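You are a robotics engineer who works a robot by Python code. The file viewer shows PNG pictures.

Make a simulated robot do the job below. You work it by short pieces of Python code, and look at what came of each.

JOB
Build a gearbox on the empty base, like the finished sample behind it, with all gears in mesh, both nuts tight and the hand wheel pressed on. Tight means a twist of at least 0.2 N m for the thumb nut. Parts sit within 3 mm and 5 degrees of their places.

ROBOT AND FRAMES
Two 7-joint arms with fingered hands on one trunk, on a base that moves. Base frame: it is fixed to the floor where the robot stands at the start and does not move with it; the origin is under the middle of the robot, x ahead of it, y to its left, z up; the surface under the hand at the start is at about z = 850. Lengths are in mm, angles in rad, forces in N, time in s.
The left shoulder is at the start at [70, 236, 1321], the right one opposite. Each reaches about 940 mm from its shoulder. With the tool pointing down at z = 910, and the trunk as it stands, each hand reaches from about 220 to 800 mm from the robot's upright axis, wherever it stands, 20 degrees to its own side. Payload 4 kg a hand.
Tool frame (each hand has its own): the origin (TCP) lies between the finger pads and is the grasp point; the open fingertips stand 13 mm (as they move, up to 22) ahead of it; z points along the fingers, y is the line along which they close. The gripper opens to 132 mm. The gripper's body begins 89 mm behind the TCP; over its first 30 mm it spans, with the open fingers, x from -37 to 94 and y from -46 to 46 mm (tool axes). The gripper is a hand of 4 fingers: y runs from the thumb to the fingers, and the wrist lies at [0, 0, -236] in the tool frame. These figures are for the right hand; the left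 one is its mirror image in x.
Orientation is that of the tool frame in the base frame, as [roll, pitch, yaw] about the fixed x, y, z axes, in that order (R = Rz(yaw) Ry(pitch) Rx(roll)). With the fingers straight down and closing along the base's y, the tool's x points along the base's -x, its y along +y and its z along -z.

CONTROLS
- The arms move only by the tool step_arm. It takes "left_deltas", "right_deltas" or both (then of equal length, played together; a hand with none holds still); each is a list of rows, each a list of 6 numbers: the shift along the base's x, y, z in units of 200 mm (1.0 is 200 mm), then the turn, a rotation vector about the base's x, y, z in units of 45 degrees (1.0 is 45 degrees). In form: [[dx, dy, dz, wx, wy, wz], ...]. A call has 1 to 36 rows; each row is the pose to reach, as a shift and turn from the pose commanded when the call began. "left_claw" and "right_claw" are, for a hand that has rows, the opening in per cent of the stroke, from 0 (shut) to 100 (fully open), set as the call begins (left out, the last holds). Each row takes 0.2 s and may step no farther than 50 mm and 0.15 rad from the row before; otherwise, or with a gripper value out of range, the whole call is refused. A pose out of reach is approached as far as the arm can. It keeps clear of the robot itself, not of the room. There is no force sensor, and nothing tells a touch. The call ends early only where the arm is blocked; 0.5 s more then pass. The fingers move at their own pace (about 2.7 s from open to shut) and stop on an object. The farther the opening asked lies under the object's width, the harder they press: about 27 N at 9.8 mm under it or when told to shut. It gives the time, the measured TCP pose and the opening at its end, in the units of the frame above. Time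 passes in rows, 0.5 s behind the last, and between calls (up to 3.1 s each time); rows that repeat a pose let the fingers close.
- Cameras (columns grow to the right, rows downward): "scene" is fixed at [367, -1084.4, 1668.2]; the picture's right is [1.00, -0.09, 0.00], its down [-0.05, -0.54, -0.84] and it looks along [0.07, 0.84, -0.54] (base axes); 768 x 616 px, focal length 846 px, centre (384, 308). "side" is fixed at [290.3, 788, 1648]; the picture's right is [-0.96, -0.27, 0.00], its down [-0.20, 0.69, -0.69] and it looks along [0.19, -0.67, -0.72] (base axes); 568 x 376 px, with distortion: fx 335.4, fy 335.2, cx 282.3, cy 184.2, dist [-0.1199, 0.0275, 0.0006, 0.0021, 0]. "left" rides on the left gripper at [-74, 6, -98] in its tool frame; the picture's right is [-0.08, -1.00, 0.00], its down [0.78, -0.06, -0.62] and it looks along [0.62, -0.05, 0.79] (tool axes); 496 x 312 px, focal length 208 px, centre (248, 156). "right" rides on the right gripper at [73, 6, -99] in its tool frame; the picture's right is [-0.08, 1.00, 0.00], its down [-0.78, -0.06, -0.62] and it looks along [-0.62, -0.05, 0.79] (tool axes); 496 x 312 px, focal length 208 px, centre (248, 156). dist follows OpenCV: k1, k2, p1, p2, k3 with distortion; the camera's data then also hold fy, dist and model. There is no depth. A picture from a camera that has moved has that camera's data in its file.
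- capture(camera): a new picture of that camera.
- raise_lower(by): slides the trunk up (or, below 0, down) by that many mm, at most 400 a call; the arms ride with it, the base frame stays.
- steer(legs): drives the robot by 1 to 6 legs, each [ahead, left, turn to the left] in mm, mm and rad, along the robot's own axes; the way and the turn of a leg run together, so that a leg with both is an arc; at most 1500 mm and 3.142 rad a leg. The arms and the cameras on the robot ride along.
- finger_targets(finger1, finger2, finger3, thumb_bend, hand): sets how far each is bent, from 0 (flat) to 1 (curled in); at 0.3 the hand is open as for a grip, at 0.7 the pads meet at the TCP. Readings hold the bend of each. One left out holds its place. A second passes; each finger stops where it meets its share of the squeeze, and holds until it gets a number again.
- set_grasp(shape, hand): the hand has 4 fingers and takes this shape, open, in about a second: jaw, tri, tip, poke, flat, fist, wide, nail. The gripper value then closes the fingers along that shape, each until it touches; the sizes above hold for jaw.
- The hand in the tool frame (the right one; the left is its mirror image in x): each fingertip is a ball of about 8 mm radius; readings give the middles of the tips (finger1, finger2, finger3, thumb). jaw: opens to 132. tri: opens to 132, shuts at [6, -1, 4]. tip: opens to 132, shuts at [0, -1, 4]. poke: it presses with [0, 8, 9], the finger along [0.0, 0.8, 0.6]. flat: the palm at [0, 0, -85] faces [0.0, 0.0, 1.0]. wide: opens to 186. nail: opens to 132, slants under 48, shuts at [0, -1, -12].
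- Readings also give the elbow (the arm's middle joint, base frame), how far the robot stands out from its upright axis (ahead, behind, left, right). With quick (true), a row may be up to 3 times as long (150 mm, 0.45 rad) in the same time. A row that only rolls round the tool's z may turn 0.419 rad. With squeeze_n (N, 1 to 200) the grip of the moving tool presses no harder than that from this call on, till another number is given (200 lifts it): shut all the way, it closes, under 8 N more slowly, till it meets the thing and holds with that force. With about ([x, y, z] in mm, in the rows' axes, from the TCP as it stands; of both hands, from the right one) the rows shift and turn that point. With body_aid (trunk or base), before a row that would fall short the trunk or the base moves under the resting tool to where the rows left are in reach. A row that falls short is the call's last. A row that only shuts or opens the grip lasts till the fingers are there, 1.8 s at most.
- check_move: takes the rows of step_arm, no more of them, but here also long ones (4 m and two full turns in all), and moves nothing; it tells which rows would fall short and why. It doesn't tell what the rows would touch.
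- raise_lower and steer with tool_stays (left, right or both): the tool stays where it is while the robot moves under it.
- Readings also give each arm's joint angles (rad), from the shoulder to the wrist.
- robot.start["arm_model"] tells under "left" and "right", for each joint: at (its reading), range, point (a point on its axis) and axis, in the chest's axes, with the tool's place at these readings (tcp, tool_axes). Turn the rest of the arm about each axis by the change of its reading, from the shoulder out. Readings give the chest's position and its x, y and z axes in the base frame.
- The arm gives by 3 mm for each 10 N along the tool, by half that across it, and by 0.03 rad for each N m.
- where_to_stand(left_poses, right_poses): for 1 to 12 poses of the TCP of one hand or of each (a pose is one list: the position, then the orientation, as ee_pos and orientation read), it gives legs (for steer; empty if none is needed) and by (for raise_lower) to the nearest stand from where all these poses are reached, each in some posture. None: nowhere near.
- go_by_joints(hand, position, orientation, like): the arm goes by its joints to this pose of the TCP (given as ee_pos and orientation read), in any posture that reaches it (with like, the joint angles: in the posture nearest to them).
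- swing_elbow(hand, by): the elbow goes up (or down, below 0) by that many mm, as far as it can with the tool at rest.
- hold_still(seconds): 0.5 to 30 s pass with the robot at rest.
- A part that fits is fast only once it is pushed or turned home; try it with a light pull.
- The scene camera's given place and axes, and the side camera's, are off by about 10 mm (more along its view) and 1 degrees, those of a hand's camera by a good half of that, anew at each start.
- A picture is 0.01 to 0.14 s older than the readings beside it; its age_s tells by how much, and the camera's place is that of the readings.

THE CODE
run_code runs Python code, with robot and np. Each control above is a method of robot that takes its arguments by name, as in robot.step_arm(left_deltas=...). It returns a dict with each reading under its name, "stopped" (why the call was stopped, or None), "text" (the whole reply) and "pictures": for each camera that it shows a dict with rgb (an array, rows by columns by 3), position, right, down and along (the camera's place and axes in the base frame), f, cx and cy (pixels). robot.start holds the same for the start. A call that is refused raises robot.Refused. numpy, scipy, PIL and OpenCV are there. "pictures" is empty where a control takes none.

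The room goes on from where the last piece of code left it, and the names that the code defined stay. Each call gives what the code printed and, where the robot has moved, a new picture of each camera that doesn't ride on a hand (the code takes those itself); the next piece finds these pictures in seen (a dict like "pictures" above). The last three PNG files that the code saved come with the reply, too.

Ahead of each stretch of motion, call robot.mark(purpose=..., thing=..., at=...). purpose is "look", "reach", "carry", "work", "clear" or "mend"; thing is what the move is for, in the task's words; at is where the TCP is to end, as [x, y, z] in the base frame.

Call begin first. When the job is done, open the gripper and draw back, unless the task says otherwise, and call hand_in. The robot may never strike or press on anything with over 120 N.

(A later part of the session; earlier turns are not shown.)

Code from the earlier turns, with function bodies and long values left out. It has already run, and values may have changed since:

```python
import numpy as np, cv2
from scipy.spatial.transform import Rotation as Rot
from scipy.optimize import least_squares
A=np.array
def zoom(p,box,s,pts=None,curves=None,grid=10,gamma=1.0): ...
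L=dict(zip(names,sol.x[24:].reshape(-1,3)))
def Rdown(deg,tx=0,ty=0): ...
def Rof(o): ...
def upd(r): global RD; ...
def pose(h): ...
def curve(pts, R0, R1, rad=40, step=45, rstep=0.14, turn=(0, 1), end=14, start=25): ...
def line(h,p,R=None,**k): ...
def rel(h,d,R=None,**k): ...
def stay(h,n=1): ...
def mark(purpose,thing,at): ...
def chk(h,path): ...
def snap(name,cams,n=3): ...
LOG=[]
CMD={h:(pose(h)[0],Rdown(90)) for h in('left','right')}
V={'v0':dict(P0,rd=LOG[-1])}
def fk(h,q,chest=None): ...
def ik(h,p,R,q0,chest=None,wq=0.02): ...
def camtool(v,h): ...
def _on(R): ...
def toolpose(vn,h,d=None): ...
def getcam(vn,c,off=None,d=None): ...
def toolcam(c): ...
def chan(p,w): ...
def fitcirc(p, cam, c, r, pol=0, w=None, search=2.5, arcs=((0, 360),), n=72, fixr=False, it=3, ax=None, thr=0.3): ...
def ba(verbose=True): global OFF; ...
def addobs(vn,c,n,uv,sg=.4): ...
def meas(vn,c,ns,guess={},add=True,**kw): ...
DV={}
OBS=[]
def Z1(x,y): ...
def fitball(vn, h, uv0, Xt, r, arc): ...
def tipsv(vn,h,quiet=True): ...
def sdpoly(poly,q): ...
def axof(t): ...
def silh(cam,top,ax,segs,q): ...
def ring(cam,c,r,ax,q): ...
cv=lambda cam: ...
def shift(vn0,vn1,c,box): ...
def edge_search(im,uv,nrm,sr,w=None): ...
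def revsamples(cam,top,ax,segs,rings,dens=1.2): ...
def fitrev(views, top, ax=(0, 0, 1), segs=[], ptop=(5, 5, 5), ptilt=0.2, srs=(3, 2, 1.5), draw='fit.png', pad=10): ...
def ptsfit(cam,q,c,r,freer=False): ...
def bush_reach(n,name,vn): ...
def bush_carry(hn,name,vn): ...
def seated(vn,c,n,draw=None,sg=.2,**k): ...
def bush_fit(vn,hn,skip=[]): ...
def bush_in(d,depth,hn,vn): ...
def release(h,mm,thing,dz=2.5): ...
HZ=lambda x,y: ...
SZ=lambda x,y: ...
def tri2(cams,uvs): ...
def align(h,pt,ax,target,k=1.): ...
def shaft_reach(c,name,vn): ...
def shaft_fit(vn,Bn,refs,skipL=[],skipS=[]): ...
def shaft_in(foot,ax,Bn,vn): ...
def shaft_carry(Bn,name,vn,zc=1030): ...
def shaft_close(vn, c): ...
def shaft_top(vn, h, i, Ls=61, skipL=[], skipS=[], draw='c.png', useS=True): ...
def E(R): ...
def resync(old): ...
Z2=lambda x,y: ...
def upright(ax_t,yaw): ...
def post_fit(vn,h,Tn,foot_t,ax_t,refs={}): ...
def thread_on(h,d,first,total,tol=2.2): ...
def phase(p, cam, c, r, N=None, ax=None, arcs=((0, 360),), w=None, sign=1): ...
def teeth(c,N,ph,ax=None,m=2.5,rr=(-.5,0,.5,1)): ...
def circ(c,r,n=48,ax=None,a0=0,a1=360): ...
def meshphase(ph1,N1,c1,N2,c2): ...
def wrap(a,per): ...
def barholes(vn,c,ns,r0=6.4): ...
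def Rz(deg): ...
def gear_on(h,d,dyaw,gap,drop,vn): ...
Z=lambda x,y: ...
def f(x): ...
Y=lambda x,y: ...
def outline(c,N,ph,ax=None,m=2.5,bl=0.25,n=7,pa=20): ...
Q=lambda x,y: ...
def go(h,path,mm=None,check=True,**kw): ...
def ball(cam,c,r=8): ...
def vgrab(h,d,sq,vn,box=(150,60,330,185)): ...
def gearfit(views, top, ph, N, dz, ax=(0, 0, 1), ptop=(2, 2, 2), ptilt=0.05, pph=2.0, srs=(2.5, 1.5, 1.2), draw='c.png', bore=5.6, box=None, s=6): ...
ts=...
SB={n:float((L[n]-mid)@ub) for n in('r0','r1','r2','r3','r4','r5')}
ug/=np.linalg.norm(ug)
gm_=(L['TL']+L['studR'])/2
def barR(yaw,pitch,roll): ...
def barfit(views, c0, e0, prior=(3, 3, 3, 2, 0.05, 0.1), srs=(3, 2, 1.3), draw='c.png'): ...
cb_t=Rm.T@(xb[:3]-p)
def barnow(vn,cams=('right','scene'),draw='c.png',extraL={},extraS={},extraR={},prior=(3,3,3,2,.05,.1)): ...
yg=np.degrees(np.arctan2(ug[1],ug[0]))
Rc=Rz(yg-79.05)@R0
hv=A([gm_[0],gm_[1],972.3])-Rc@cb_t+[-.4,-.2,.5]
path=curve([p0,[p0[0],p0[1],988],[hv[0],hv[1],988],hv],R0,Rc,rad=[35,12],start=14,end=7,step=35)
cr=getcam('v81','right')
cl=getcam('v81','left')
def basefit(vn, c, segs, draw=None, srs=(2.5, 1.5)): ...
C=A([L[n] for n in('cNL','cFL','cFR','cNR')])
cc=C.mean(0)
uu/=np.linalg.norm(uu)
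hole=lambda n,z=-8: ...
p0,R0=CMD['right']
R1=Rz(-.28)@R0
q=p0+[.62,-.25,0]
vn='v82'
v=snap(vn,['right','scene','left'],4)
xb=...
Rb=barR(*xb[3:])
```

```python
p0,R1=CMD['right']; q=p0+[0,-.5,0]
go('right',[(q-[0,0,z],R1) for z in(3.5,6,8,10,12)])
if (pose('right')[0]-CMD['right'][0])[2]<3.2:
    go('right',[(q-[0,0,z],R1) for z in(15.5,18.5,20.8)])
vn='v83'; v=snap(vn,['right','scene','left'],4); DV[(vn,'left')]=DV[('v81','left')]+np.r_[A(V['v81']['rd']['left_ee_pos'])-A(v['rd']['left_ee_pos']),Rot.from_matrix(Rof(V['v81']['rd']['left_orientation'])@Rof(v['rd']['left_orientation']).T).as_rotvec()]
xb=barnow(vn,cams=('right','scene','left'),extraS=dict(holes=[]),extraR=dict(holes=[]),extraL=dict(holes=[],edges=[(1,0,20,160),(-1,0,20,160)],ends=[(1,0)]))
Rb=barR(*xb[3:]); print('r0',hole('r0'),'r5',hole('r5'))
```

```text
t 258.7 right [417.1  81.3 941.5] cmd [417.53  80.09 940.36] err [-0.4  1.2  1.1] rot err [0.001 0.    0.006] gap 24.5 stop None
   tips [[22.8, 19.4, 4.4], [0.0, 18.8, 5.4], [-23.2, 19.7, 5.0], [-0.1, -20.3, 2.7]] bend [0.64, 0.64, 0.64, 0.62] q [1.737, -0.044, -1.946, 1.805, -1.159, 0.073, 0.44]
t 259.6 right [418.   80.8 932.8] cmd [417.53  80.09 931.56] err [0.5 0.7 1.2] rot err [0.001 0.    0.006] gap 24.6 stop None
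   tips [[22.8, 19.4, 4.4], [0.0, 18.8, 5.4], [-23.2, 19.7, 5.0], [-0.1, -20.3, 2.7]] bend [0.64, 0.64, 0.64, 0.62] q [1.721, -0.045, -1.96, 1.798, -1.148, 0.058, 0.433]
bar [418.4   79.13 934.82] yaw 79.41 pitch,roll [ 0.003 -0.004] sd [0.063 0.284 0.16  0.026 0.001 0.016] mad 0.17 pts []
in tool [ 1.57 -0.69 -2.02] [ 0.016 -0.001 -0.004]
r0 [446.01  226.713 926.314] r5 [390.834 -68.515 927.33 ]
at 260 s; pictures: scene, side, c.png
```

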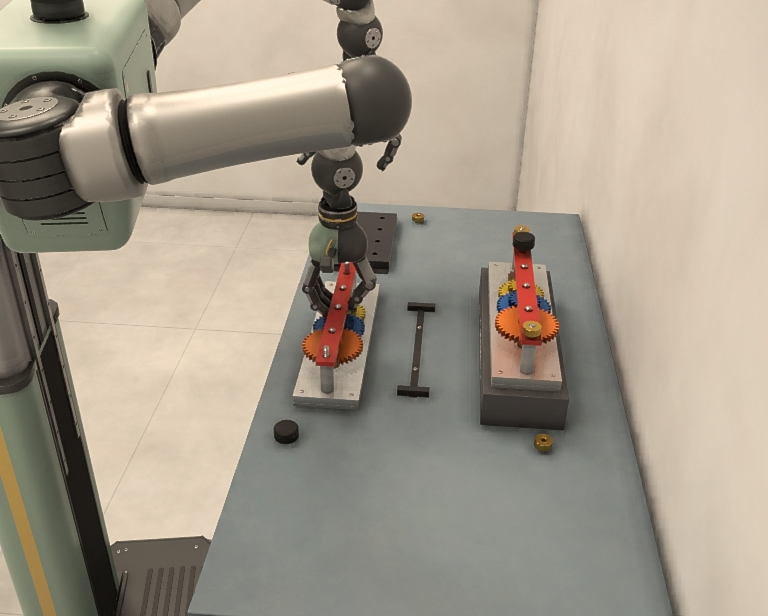

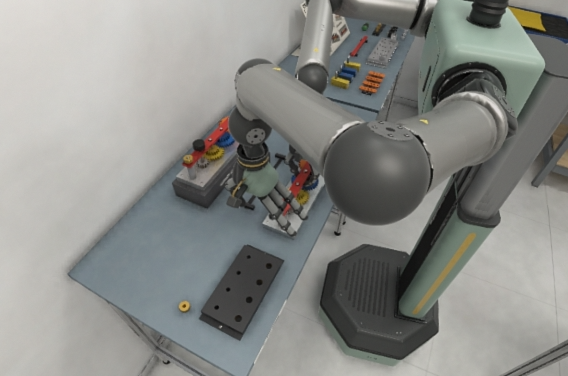

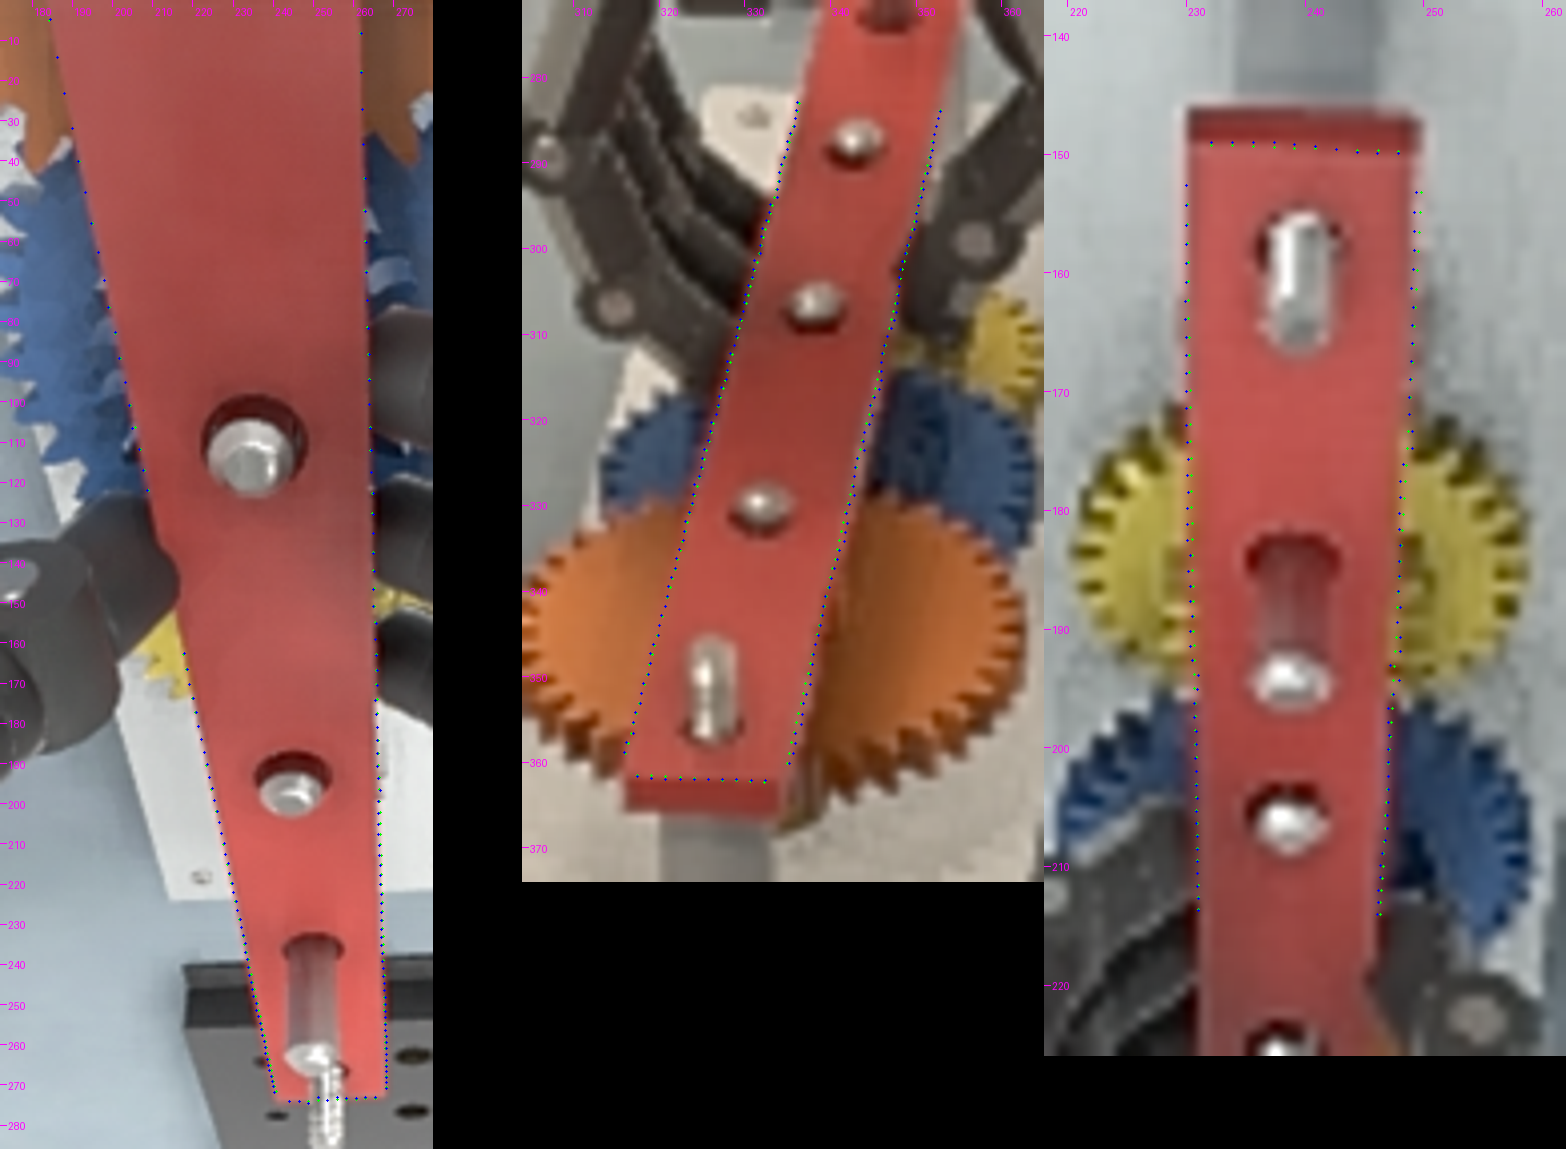

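```python
last=None
for r in LOG:
    for h in('left','right'):
        if r.get(h+'_shape') in('nail','tip'):
            s=(h,r[h+'_shape'],round(r[h+'_finger_gap']),tuple(np.round(r[h+'_bend'],1)))
            if h=='left' and r['time']>200: continue
            if s!=last: print(r['time'],h,r[h+'_shape'],r[h+'_finger_gap'],r[h+'_bend'],[t[1:] for t in r[h+'_fingertips']])
            last=s
cs=getcam('v63','scene'); print('pedestal',cs.onz([480.3,424.5],850),cs.onz([564,429.5],850),cs.onz([483,393.5],910),cs.onz([569,399],910))
```

```text
7, -10.8], [74.1, 5.2], [101.7, -11.1], [-75.5, 4.4]]
9.8 left tip 34.3 [0.02, 0.65, 0.02, 0.57] [[101.9, -11.5], [17.9, 2.1], [100.9, -11.4], [-30.1, 2.9]]
10.9 left tip 36.2 [0.02, 0.59, 0.02, 0.59] [[101.9, -11.5], [25.6, 5.4], [100.9, -11.4], [-28.6, 3.8]]
11.6 left tip 24.7 [0.02, 0.63, 0.02, 0.62] [[99.8, -10.2], [19.2, 4.7], [99.5, -9.8], [-22.9, 3.1]]
13.6 left tip 14.1 [0.19, 0.72, 0.19, 0.64] [[84.8, 1.7], [5.2, 1.9], [85.6, 1.0], [-16.7, 2.4]]
17.4 left tip 14.1 [0.26, 0.72, 0.26, 0.64] [[79.1, 3.0], [5.2, 1.9], [79.3, 3.1], [-16.7, 2.4]]
19.1 left tip 14.7 [0.26, 0.72, 0.26, 0.64] [[79.1, 3.0], [4.2, 2.6], [79.3, 3.1], [-16.7, 2.4]]
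19.7 left tip 16.2 [0.26, 0.72, 0.26, 0.63] [[79.1, 3.0], [3.6, 0.8], [79.3, 3.1], [-16.7, 2.4]]
21.5 left tip 34.5 [0.02, 0.6, 0.04, 0.59] [[101.0, -10.0], [24.8, 5.3], [99.1, -8.7], [-27.5, 3.9]]
22.4 left nail 130.5 [0.01, 0.31, 0.03, 0.33] [[100.9, -12.7], [72.7, 4.6], [100.2, -8.5], [-71.2, 5.2]]
26.0 left nail 32.5 [0.01, 0.65, 0.02, 0.5] [[101.7, -11.1], [24.8, -11.0], [101.5, -9.9], [-26.9, -12.2]]
29.3 left nail 14.1 [0.12, 0.72, 0.14, 0.54] [[92.0, -2.9], [14.0, -11.4], [89.8, -3.5], [-19.3, -11.9]]
34.7 left nail 12.0 [0.19, 0.72, 0.18, 0.54] [[85.3, 1.2], [13.0, -10.2], [86.1, 0.3], [-19.3, -11.9]]
36.5 left nail 12.6 [0.19, 0.72, 0.18, 0.54] [[85.3, 1.2], [13.4, -11.0], [86.1, 0.3], [-19.3, -11.9]]
37.2 left nail 14.2 [0.19, 0.72, 0.18, 0.53] [[85.3, 1.2], [14.1, -10.8], [86.1, 0.3], [-19.3, -11.9]]
42.3 left nail 32.6 [0.01, 0.64, 0.01, 0.5] [[102.4, -12.2], [24.8, -10.7], [103.4, -11.7], [-26.0, -13.6]]
44.1 left nail 13.9 [0.12, 0.72, 0.12, 0.54] [[92.4, -3.1], [14.3, -10.4], [91.8, -3.6], [-19.4, -11.6]]
49.2 left nail 12.9 [0.26, 0.72, 0.22, 0.54] [[78.8, 2.8], [12.8, -11.1], [82.7, 3.2], [-19.4, -11.6]]
51.7 left nail 14.2 [0.26, 0.72, 0.22, 0.53] [[78.8, 2.8], [14.0, -11.0], [82.7, 3.2], [-19.3, -11.8]]
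57.0 left nail 32.4 [0.01, 0.65, 0.02, 0.47] [[102.1, -12.6], [23.9, -9.6], [101.6, -11.5], [-27.0, -13.3]]
58.9 left nail 14.4 [0.15, 0.72, 0.14, 0.54] [[89.2, -2.7], [14.2, -11.8], [91.1, -2.7], [-19.0, -12.5]]
63.3 left nail 12.3 [0.26, 0.72, 0.27, 0.54] [[78.1, 3.5], [13.1, -10.9], [77.4, 4.0], [-19.0, -12.5]]
65.0 left nail 12.9 [0.26, 0.72, 0.27, 0.53] [[78.1, 3.5], [13.1, -10.9], [77.4, 4.0], [-19.0, -12.5]]
66.4 left nail 31.9 [0.02, 0.65, 0.03, 0.47] [[101.4, -9.7], [24.2, -11.0], [99.8, -10.3], [-27.1, -12.1]]
69.8 left nail 25.8 [0.01, 0.68, 0.02, 0.51] [[103.0, -11.3], [21.6, -11.2], [101.7, -10.9], [-22.5, -13.3]]
71.7 left nail 4.8 [0.15, 0.74, 0.13, 0.9] [[89.1, -1.8], [8.7, -10.8], [91.1, -2.1], [-13.6, -12.7]]
75.0 left nail 4.3 [0.26, 0.74, 0.18, 0.9] [[78.2, 4.4], [7.6, -10.8], [83.5, 2.6], [-13.6, -12.7]]
78.5 left nail 26.0 [0.04, 0.67, 0.06, 0.5] [[98.6, -9.5], [20.5, -10.7], [97.9, -7.1], [-23.6, -13.0]]
82.0 left nail 27.1 [0.02, 0.67, 0.02, 0.51] [[101.1, -10.7], [20.5, -10.7], [100.5, -11.3], [-23.5, -11.3]]
83.1 left nail 7.7 [0.03, 0.73, 0.03, 0.57] [[100.0, -9.8], [9.8, -10.3], [99.8, -10.2], [-15.4, -11.8]]
87.6 left nail 4.8 [0.25, 0.74, 0.25, 0.9] [[79.5, 3.1], [8.1, -11.1], [79.4, 2.9], [-13.8, -13.4]]
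90.1 left nail 6.9 [0.25, 0.73, 0.25, 0.9] [[79.5, 3.1], [9.9, -11.0], [79.4, 2.9], [-15.4, -13.4]]
94.4 left nail 25.3 [0.02, 0.68, 0.02, 0.51] [[102.8, -12.5], [21.3, -10.3], [101.9, -12.4], [-23.0, -13.4]]
96.3 left nail 5.2 [0.14, 0.74, 0.14, 0.9] [[90.2, -3.0], [9.0, -11.4], [89.5, -1.2], [-13.8, -13.3]]
101.2 left nail 4.4 [0.26, 0.75, 0.26, 0.9] [[77.3, 4.2], [7.8, -11.5], [77.5, 3.8], [-13.8, -13.3]]
103.0 left nail 5.0 [0.26, 0.75, 0.26, 0.9] [[77.3, 4.2], [7.8, -11.5], [77.5, 3.8], [-13.8, -13.3]]
103.6 left nail 6.7 [0.26, 0.74, 0.26, 0.9] [[77.3, 4.2], [9.9, -10.9], [77.5, 3.8], [-14.4, -14.1]]
108.4 left nail 26.9 [0.02, 0.67, 0.02, 0.5] [[100.7, -9.7], [21.1, -10.6], [102.9, -11.2], [-23.3, -13.1]]
110.5 left nail 5.3 [0.17, 0.74, 0.15, 0.9] [[86.3, -0.5], [9.2, -10.1], [88.6, -1.9], [-14.1, -12.9]]
116.0 left nail 4.5 [0.24, 0.75, 0.27, 0.9] [[80.6, 3.4], [8.1, -11.3], [77.7, 3.4], [-14.1, -12.9]]
118.0 left nail 5.0 [0.24, 0.75, 0.27, 0.9] [[80.6, 3.4], [8.1, -11.3], [77.7, 3.4], [-14.1, -12.9]]
118.6 left nail 6.4 [0.24, 0.74, 0.27, 0.9] [[80.6, 3.4], [10.8, -11.3], [77.7, 3.4], [-15.0, -13.3]]
124.0 left nail 30.9 [0.01, 0.65, 0.02, 0.5] [[103.3, -12.0], [24.5, -10.7], [101.1, -10.7], [-25.7, -12.8]]
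125.5 left nail 13.6 [0.05, 0.73, 0.07, 0.54] [[98.7, -9.3], [11.8, -11.6], [95.7, -7.1], [-18.2, -13.8]]
130.4 left nail 11.5 [0.26, 0.73, 0.27, 0.54] [[78.2, 3.8], [11.8, -11.6], [77.1, 4.4], [-17.5, -11.7]]
134.8 left nail 30.4 [0.02, 0.66, 0.02, 0.5] [[99.5, -10.1], [23.3, -10.6], [101.1, -11.4], [-25.2, -12.3]]
143.4 left nail 14.2 [0.1, 0.72, 0.09, 0.53] [[93.1, -3.9], [13.1, -10.6], [95.5, -5.2], [-18.3, -13.2]]
146.3 left nail 13.8 [0.15, 0.72, 0.27, 0.54] [[88.8, -1.1], [13.1, -10.6], [78.4, 3.2], [-18.3, -13.2]]
154.7 left nail 32.8 [0.04, 0.65, 0.05, 0.5] [[99.5, -8.8], [24.3, -11.1], [97.2, -8.5], [-25.8, -12.2]]
158.8 left nail 53.4 [0.01, 0.55, 0.04, 0.42] [[102.6, -13.3], [36.5, -6.0], [97.2, -8.5], [-36.6, -8.0]]
162.6 left nail 35.1 [0.2, 0.64, 0.21, 0.44] [[83.7, 2.0], [25.3, -10.9], [82.5, 0.7], [-29.9, -11.9]]
163.8 left nail 35.0 [0.26, 0.64, 0.25, 0.44] [[79.0, 4.4], [25.3, -10.9], [78.8, 4.0], [-29.9, -11.9]]
168.4 left nail 34.5 [0.26, 0.64, 0.25, 0.44] [[78.8, 3.7], [25.3, -10.9], [78.8, 4.0], [-29.9, -11.9]]
172.4 left nail 35.4 [0.26, 0.63, 0.25, 0.44] [[78.8, 3.7], [25.4, -10.1], [78.8, 4.0], [-29.9, -11.7]]
177.2 left nail 61.0 [0.02, 0.53, 0.01, 0.42] [[102.0, -11.8], [39.2, -2.2], [103.3, -12.3], [-40.0, -3.8]]
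178.4 left nail 56.3 [0.01, 0.56, 0.02, 0.42] [[102.0, -11.8], [34.4, -4.7], [100.5, -10.0], [-36.1, -7.1]]
180.7 left nail 39.8 [0.15, 0.61, 0.21, 0.43] [[87.1, 0.7], [29.5, -9.6], [82.9, 1.1], [-31.2, -11.5]]
182.0 left nail 39.1 [0.19, 0.62, 0.26, 0.43] [[82.9, 2.3], [28.3, -9.7], [77.6, 3.9], [-31.2, -11.5]]
190.2 left nail 40.7 [0.19, 0.61, 0.26, 0.44] [[82.9, 2.3], [30.5, -10.1], [77.6, 3.9], [-28.6, -12.6]]
191.2 left nail 39.6 [0.19, 0.6, 0.26, 0.45] [[82.9, 2.3], [30.5, -10.1], [77.6, 3.9], [-28.2, -12.0]]
194.2 left nail 44.9 [0.2, 0.6, 0.26, 0.44] [[82.9, 2.3], [29.4, -9.0], [77.6, 3.9], [-30.0, -12.1]]
198.6 left nail 60.2 [0.05, 0.53, 0.02, 0.42] [[97.8, -8.0], [38.2, -2.8], [102.1, -11.6], [-40.1, -4.2]]
201.7 right nail 132.0 [0.03, 0.3, 0.03, 0.26] [[101.0, -11.3], [73.7, 4.5], [100.9, -10.6], [-76.2, 3.7]]
205.3 right nail 32.8 [0.01, 0.65, 0.02, 0.5] [[102.5, -12.0], [24.2, -10.4], [101.6, -11.6], [-25.2, -11.8]]
209.3 right nail 11.8 [0.1, 0.73, 0.1, 0.54] [[94.4, -5.5], [12.4, -11.1], [94.8, -5.5], [-18.6, -11.7]]
212.6 right nail 10.2 [0.25, 0.73, 0.25, 0.54] [[78.9, 4.6], [12.4, -11.1], [78.8, 3.8], [-18.6, -11.7]]
216.0 right nail 11.6 [0.25, 0.72, 0.25, 0.54] [[78.9, 4.6], [12.1, -10.4], [78.8, 3.8], [-18.6, -11.7]]
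220.1 right nail 38.4 [0.0, 0.62, 0.02, 0.45] [[103.4, -12.3], [28.3, -9.9], [102.5, -12.2], [-29.0, -12.0]]
222.6 right nail 19.1 [0.09, 0.71, 0.09, 0.51] [[95.3, -6.8], [16.8, -11.6], [94.4, -5.7], [-22.5, -12.2]]
226.7 right nail 17.6 [0.18, 0.71, 0.15, 0.51] [[85.1, 1.7], [16.0, -10.0], [89.7, -1.6], [-22.5, -12.2]]
231.6 right nail 19.6 [0.18, 0.7, 0.15, 0.51] [[85.1, 1.7], [16.5, -10.9], [89.7, -1.6], [-23.5, -10.2]]
234.6 right nail 37.7 [0.01, 0.63, 0.0, 0.44] [[103.3, -12.5], [27.1, -10.2], [102.5, -13.4], [-29.1, -11.6]]
238.2 right nail 13.3 [0.11, 0.73, 0.1, 0.53] [[92.6, -4.6], [12.7, -11.4], [93.3, -4.6], [-18.7, -13.5]]
240.8 right nail 12.6 [0.27, 0.73, 0.27, 0.53] [[77.9, 4.0], [12.7, -11.4], [77.4, 3.2], [-18.7, -13.5]]
244.3 right nail 14.4 [0.27, 0.71, 0.27, 0.52] [[77.9, 4.0], [14.4, -10.2], [77.4, 3.2], [-19.2, -12.3]]
246.3 right nail 34.1 [0.02, 0.64, 0.01, 0.47] [[101.3, -10.4], [25.3, -11.1], [102.1, -12.1], [-26.9, -12.5]]
pedestal [ 613.998 -143.056  850.   ] [ 735.313 -164.491  850.   ] [ 613.2   -144.906  910.   ] [ 734.086 -167.565  910.   ]
at 260 s; pictures: none, as the robot has not moved
```

```python
release('right',44,'bridge bar',0.5)
p0,R0=CMD['right']; w=A([p0[0]+14,p0[1]-22,1005.])
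mark('clear','bridge bar',w); go('right',curve([p0,[p0[0],p0[1],990],w],R0,R0,rad=20,start=8,end=22))
Rc=Rdown(176); hv=L['nutR']-Rc@A([0,-2,0])+[0,0,24]; mark('reach','right thumb nut',hv-[0,0,29.5])
upd(robot.set_grasp(shape='nail',hand='right'))
path=curve([w,[520,-215,1005],[hv[0],hv[1]-22,975],[hv[0],hv[1],925],hv],R0,Rc,rad=[70,35,15],start=22,end=10,turn=(0,.6))
print(A([q for q,_ in path]).round(0).tolist())
go('right',path,mm=37)
v=snap('v84',['right','scene','left'],4); cr=getcam('v84','right')
zoom(v['right'],(0,0,496,312),3,grid=20,pts=[cr.proj(L[n]) for n in('nutR','smpC')]).save('a.png')
zoom(v['scene'],(280,230,400,420),6,gamma=.8).save('b.png'); zoom(v['scene'],(470,370,600,480),9,gamma=.7).save('c.png')
```

```text
t 262.2 right [ 432.4   59.  1005.6] cmd [ 431.53   58.09 1005.  ] err [0.9 0.9 0.6] rot err [0.003 0.    0.006] gap 44.5 stop None
   tips [[23.0, 29.9, 5.6], [0.0, 29.3, 4.9], [-22.7, 29.3, 4.5], [0.4, -32.2, 3.3]] bend [0.57, 0.57, 0.57, 0.56] q [1.854, 0.052, -1.866, 1.878, -1.216, 0.183, 0.422]
[[441.0, 28.0, 1005.0], [455.0, -15.0, 1005.0], [469.0, -58.0, 1005.0], [483.0, -101.0, 1005.0], [497.0, -143.0, 1005.0], [516.0, -184.0, 1004.0], [552.0, -210.0, 999.0], [595.0, -218.0, 992.0], [639.0, -220.0, 984.0], [682.0, -219.0, 971.0], [691.0, -204.0, 932.0], [691.0, -200.0, 903.0], [691.0, -200.0, 889.0]]
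t 266.3 right [ 691.1 -198.7  887.5] cmd [ 691.2  -200.02  888.88] err [-0.1  1.3 -1.4] rot err [ 0.001 -0.002  0.005] gap 37.7 stop None
   tips [[22.1, 98.3, -8.3], [0.4, 27.9, -11.4], [-22.7, 96.8, -8.1], [0.0, -28.0, -12.0]] bend [0.05, 0.63, 0.05, 0.46] q [1.62, 0.272, -2.206, 0.962, -1.058, 0.379, -0.73]
at 266 s; pictures: scene, side, a.png, b.png, c.png
```

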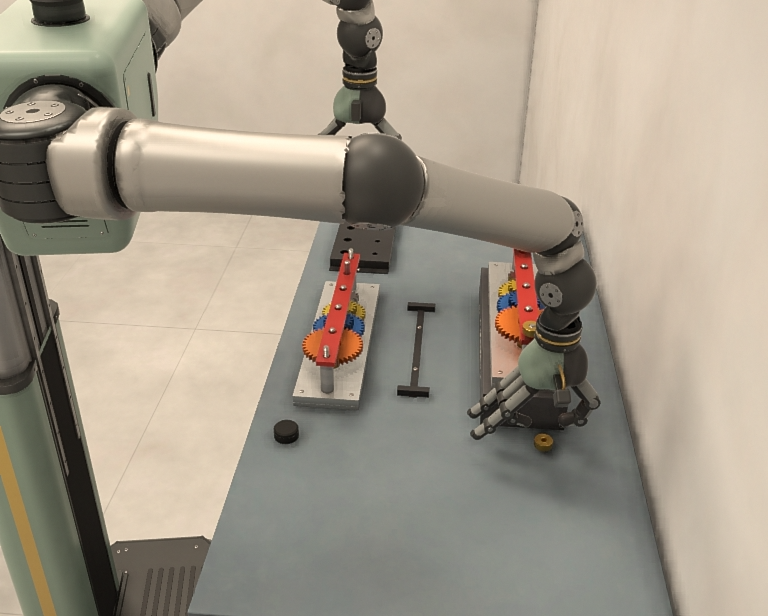

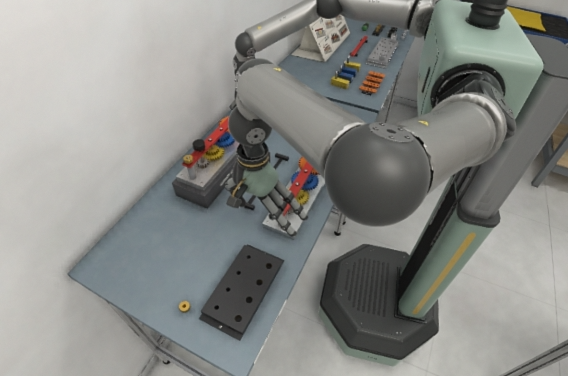

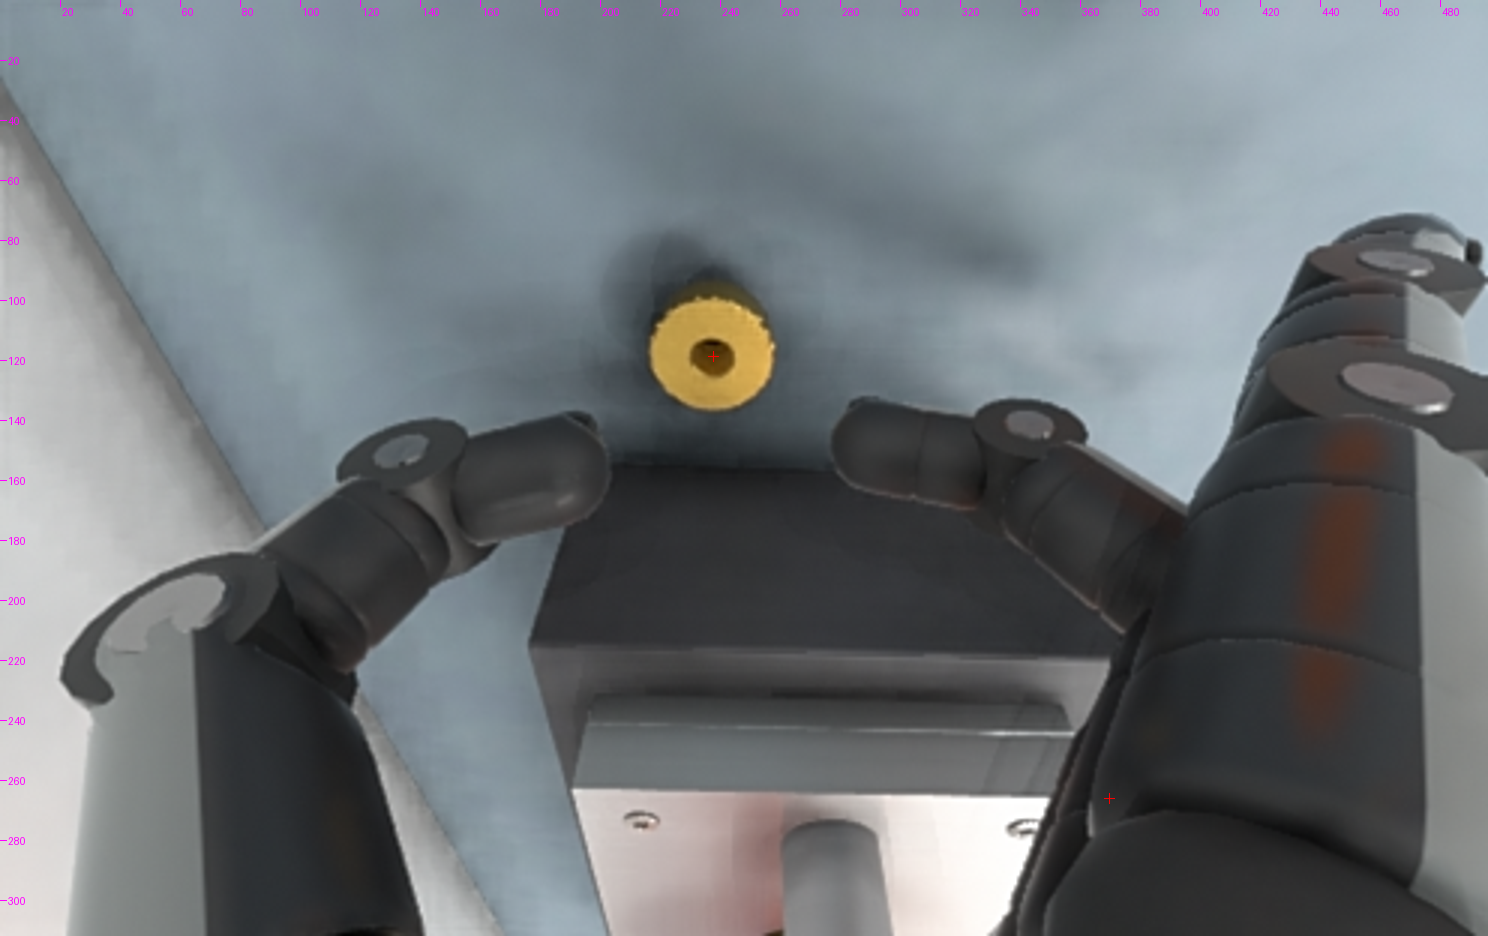

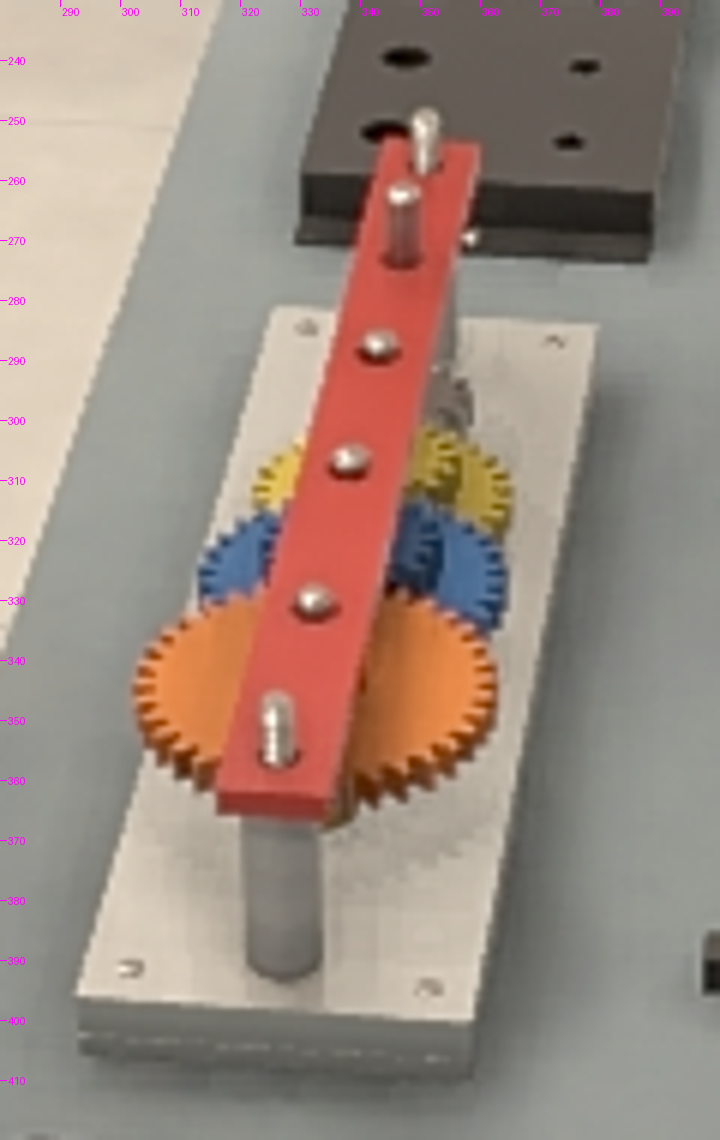

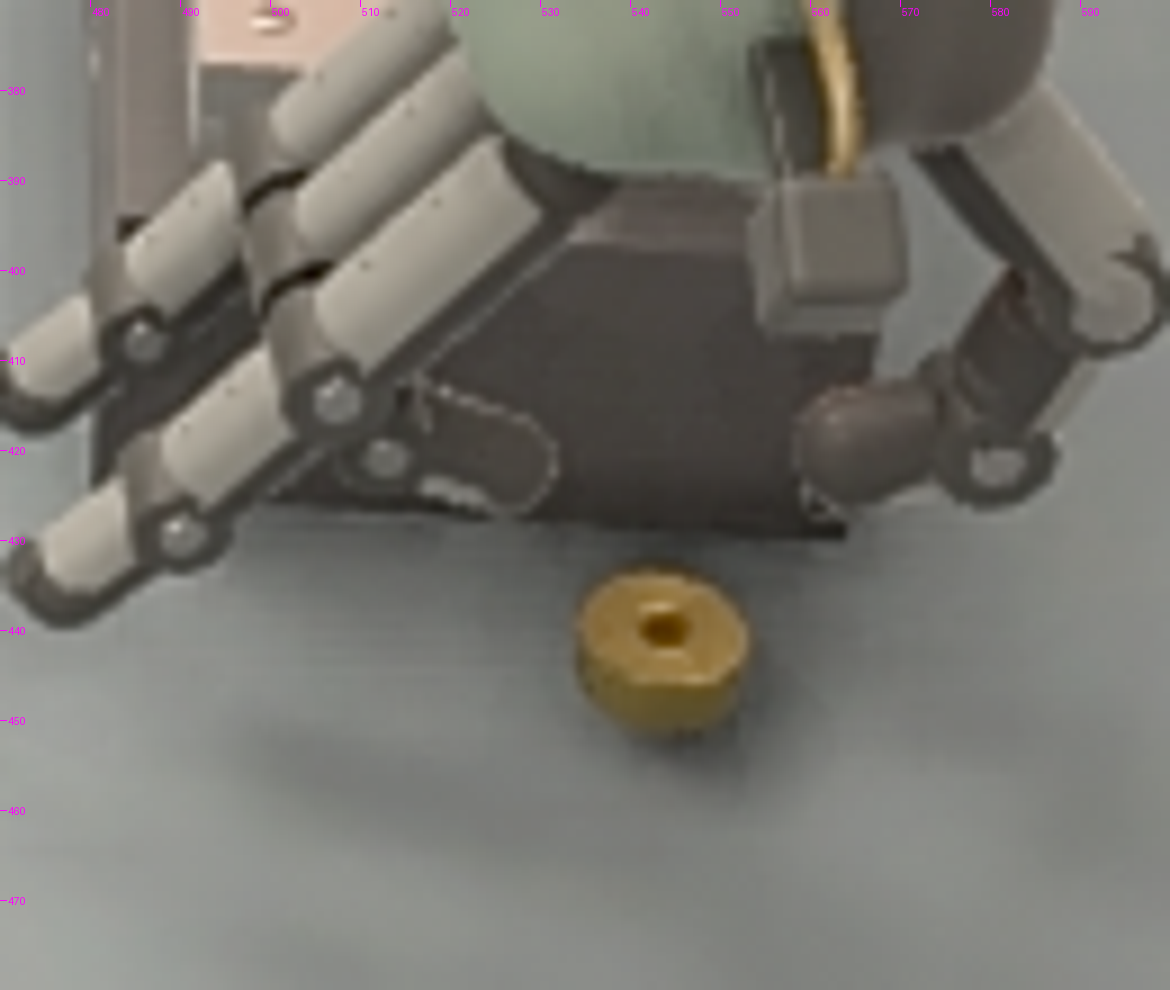

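```python
vn='v84'; v=V[vn]; cr=getcam(vn,'right'); cs=getcam(vn,'scene'); p,Rm=toolpose(vn,'right')
NUT=[(0,13,10,13),(10,8,16,8)]
top,ax=fitrev([dict(p=v['right'],cam=cr,rings=[(0,13),(0,4.6)]),dict(p=v['scene'],cam=cs,k=.6,rings=[(0,13)])],L['nutR'],segs=NUT,ptop=(2,2,.4),ptilt=1e-4,draw='c.png')
print(Rm.T@(top-p)); d=(top-p)-Rm@A([0,-2,-5.8]); print(d)
def vgrab(h,d,sq,vn,box=(150,60,330,185),mm=0,n=1):
    p0,R0=CMD[h]; t=p0+A(d,float)
    go(h,curve([p0,[t[0],t[1],t[2]+14],t],R0,R0,rad=6,start=14,end=5))
    go(h,stay(h,n),mm=mm,squeeze_n=sq,check=False)
    v=snap(vn,[h,'scene'],3); u=getcam(vn,'scene').proj(pose(h)[0])
    zoom(v[h],box,7,gamma=.6).save('a.png'); zoom(v['scene'],(u[0]-45,u[1]-35,u[0]+45,u[1]+35),10,gamma=.7).save('b.png')
vgrab('right',d,14,'v85',mm=7)
```

```text
fit top [ 693.66 -199.63  864.28] tilt [ 0. -0.] sd [0.05  0.109 0.186 0.    0.   ] mad 0.19
[ 0.789 -2.577 23.22 ]
[  0.573  -0.799 -29.019]
t 267.4 right [ 692.1 -199.1  858.6] cmd [ 691.78 -200.82  859.86] err [ 0.3  1.7 -1.3] rot err [ 0.001 -0.001  0.005] gap 37.4 stop None
   tips [[22.1, 98.3, -8.3], [0.4, 27.9, -11.4], [-23.7, 102.5, -12.5], [-0.5, -27.7, -13.3]] bend [0.05, 0.63, 0.01, 0.46] q [1.56, 0.246, -2.22, 0.894, -1.021, 0.379, -0.744]
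t 268.9 right [ 691.9 -199.9  859.6] cmd [ 691.78 -200.82  859.86] err [ 0.1  0.9 -0.3] rot err [ 0.001 -0.002  0.005] gap 16.3 stop None
   tips [[22.7, 90.0, -1.1], [0.3, 14.8, -10.5], [-23.2, 91.5, -2.8], [-0.5, -22.2, -12.4]] bend [0.14, 0.71, 0.14, 0.51] q [1.56, 0.246, -2.22, 0.895, -1.023, 0.379, -0.744]
at 269 s; pictures: scene, side, c.png, a.png, b.png
```

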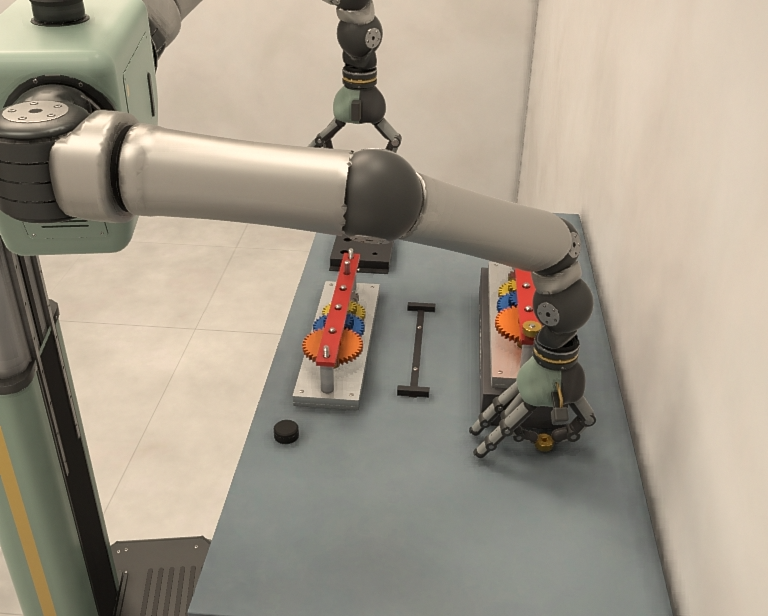

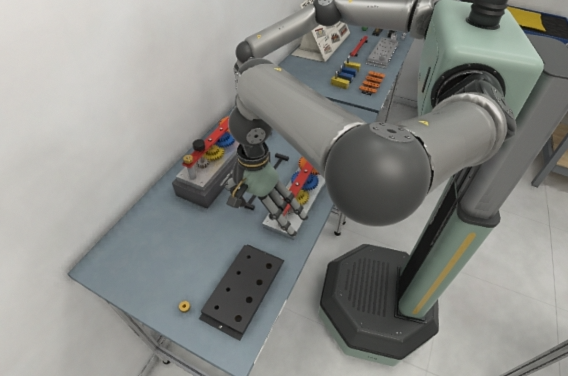

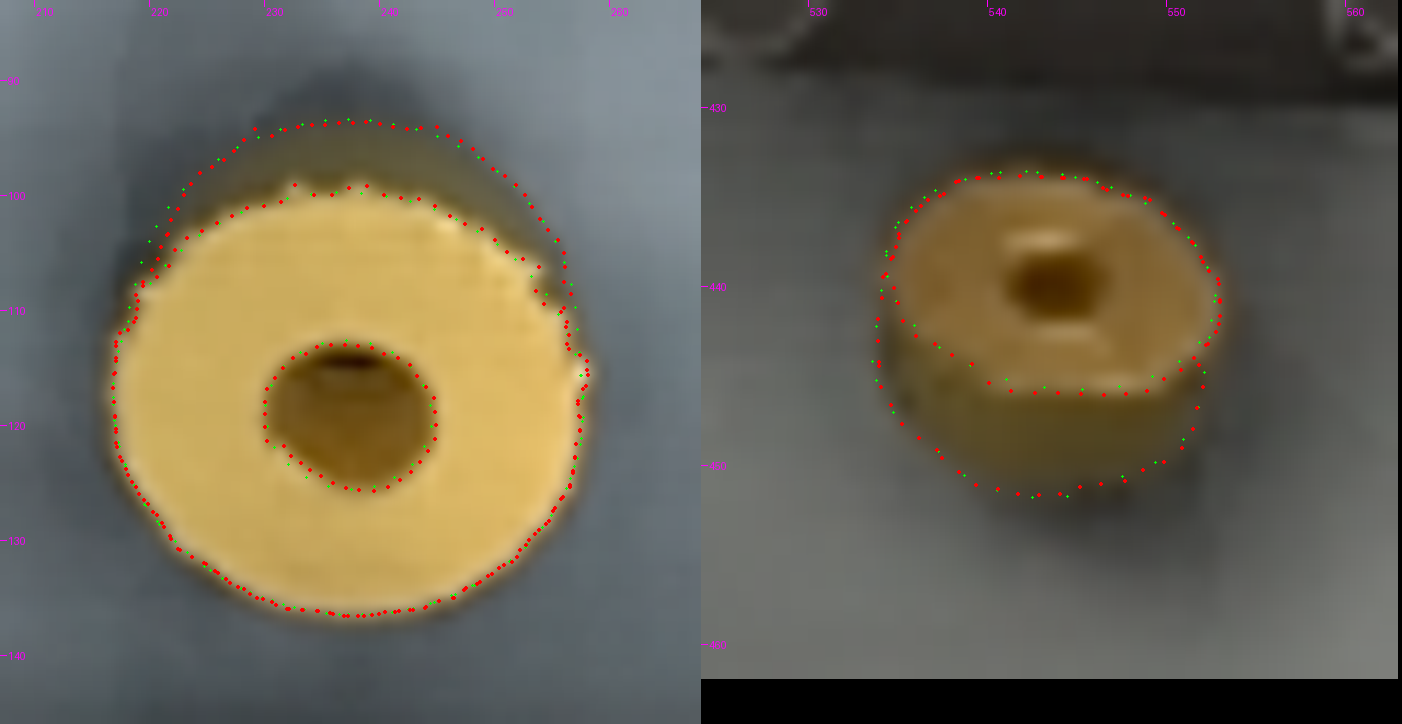

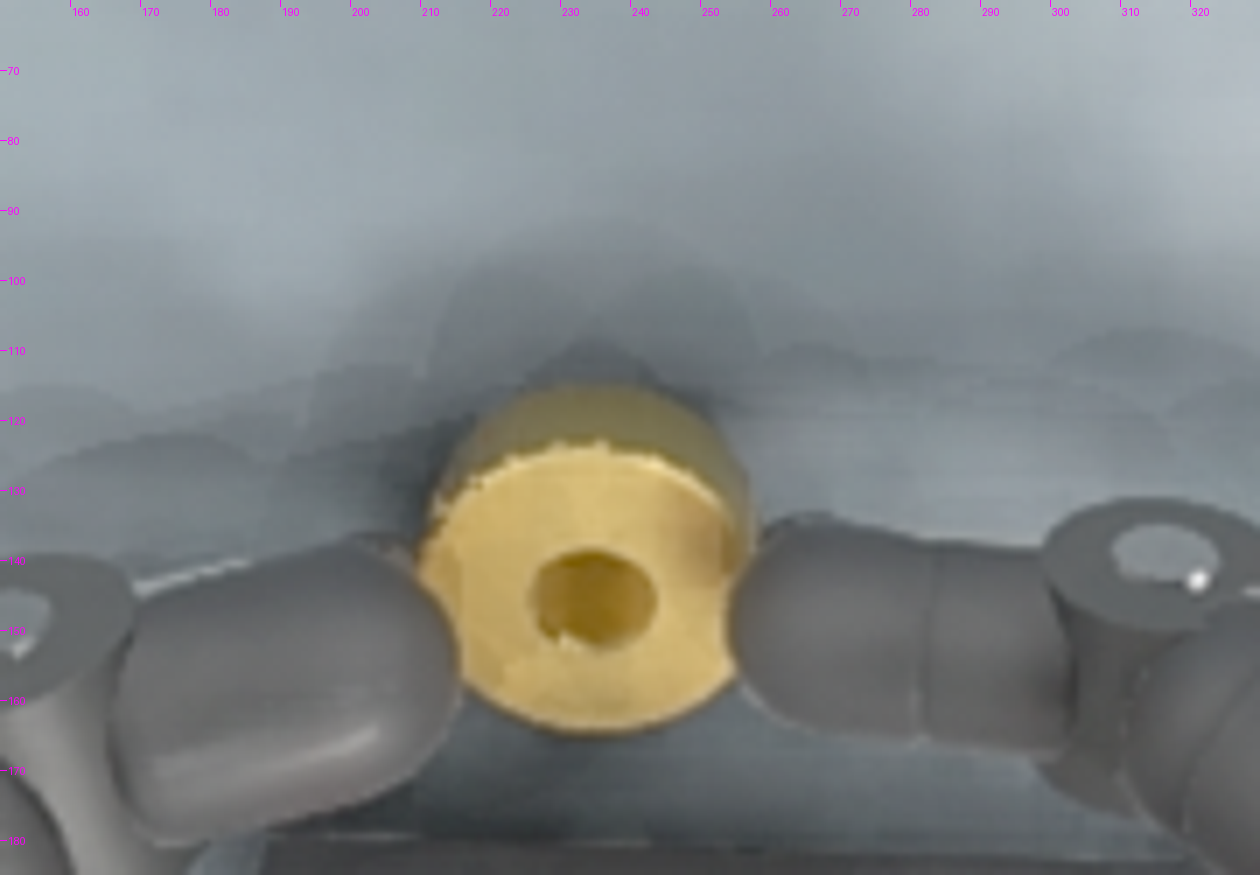

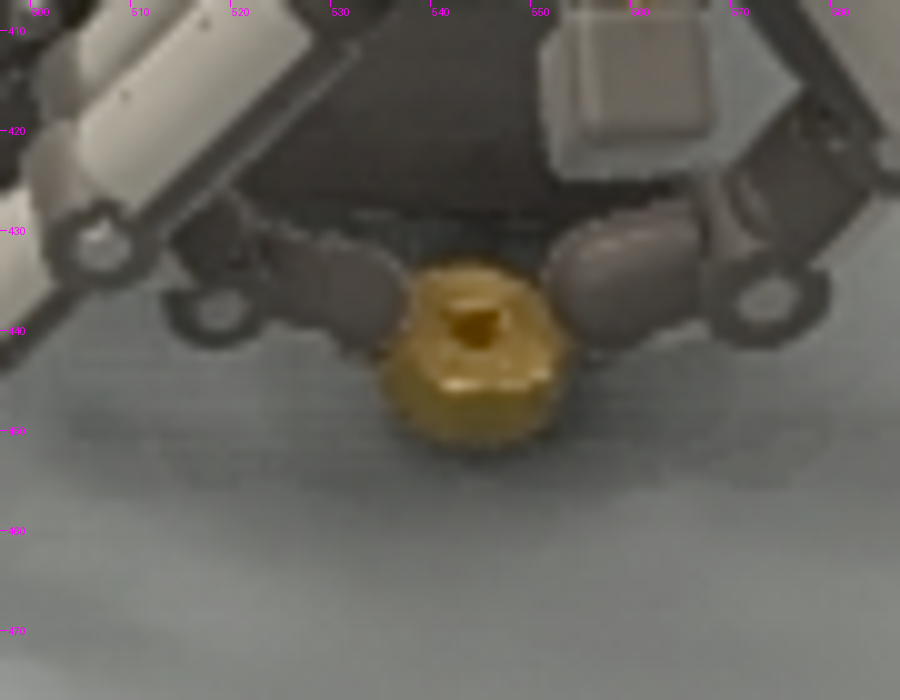

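```python
vn='v85'; v=V[vn]; cr=getcam(vn,'right'); cs=getcam(vn,'scene'); p,Rm=toolpose(vn,'right'); NUT=[(0,13,10,13),(10,8,15,8)]
def nutfit(vn,h,t0,ax0=(0,0,1),scene=True,draw='c.png',ptop=(1.5,1.5,.7),ptilt=.02,bore=True,skipS=None):
    v=V[vn]; c=getcam(vn,h); cs=getcam(vn,'scene'); u=cs.proj(t0); w=c.proj(t0)
    vs=[dict(p=v[h],cam=c,rings=[(0,13)]+([(0,4.6)] if bore else []),segs=NUT[:1],skip=[(0,w[1]-12,w[0]-17,w[1]+16),(w[0]+17,w[1]-13,500,w[1]+13)])]
    if scene: vs.append(dict(p=v['scene'],cam=cs,k=.6,skip=[(0,0,800,u[1]+2)] if skipS is None else skipS))
    return fitrev(vs,t0,ax=ax0,segs=NUT,ptop=ptop,ptilt=ptilt,draw=draw)
top,ax=nutfit(vn,'right',p+Rm@A([0,-3,-4.7])); top_t=Rm.T@(top-p); ax_t=Rm.T@ax; foot_t=top_t-15*ax_t; print(top_t,ax_t,foot_t)
SR=A([390.55,-66.6,950.]); p0,R0=CMD['right']; Rc=Rdown(350); hv=SR+[0,0,5]-Rc@foot_t
path=curve([p0,p0+[0,-4,70],[560,-215,985],[hv[0],hv[1],995],hv],R0,Rc,rad=[35,60,22],start=8,end=7,step=42,rstep=.145,turn=(.38,.97))
print(len(path),[(q.round(0).tolist(),round(np.degrees(np.arctan2(R[1,1],R[0,1]))%360)) for q,R in path])
test=path+[(hv-[0,0,8],Rdown(y)) for y in (300,220,140,60,28)]
print(chk('right',path)); print(chk('right',test[::2]+test[-1:]))
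```

```text
fit top [ 694.93 -200.09  864.35] tilt [-0.007 -0.005] sd [0.072 0.144 0.234 0.009 0.007] mad 0.13
[-0.01  -3.044 -4.742] [ 0.004  0.005 -1.   ] [-0.074 -3.125 10.258]
28 [([692.0, -201.0, 871.0], 176), ([692.0, -203.0, 893.0], 176), ([680.0, -205.0, 929.0], 176), ([645.0, -208.0, 949.0], 176), ([607.0, -211.0, 965.0], 176), ([587.0, -210.0, 973.0], 181), ([575.0, -208.0, 976.0], 190), ([564.0, -204.0, 980.0], 198), ([553.0, -200.0, 982.0], 206), ([542.0, -195.0, 984.0], 214), ([532.0, -188.0, 986.0], 222), ([522.0, -181.0, 987.0], 230), ([513.0, -173.0, 988.0], 238), ([504.0, -165.0, 988.0], 246), ([495.0, -157.0, 989.0], 254), ([486.0, -149.0, 989.0], 263), ([477.0, -141.0, 990.0], 271), ([468.0, -133.0, 991.0], 279), ([458.0, -125.0, 991.0], 287), ([449.0, -117.0, 992.0], 295), ([440.0, -109.0, 992.0], 303), ([431.0, -100.0, 993.0], 311), ([422.0, -92.0, 993.0], 319), ([413.0, -84.0, 994.0], 328), ([404.0, -76.0, 993.0], 336), ([396.0, -70.0, 987.0], 344), ([394.0, -67.0, 975.0], 350), ([394.0, -67.0, 965.0], 350)]
every row is in reach
right fingertips at the last pose, as now bent (base frame): [[486.0, -59.0, 967.0], [408.0, -69.0, 976.0], [479.0, -105.0, 968.0], [372.0, -63.0, 978.0]]
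every row is in reach
right fingertips at the last pose, as now bent (base frame): [[462.0, -4.0, 959.0], [407.0, -60.0, 968.0], [485.0, -44.0, 960.0], [374.0, -77.0, 970.0]]
at 269 s; pictures: scene, side, c.png
```

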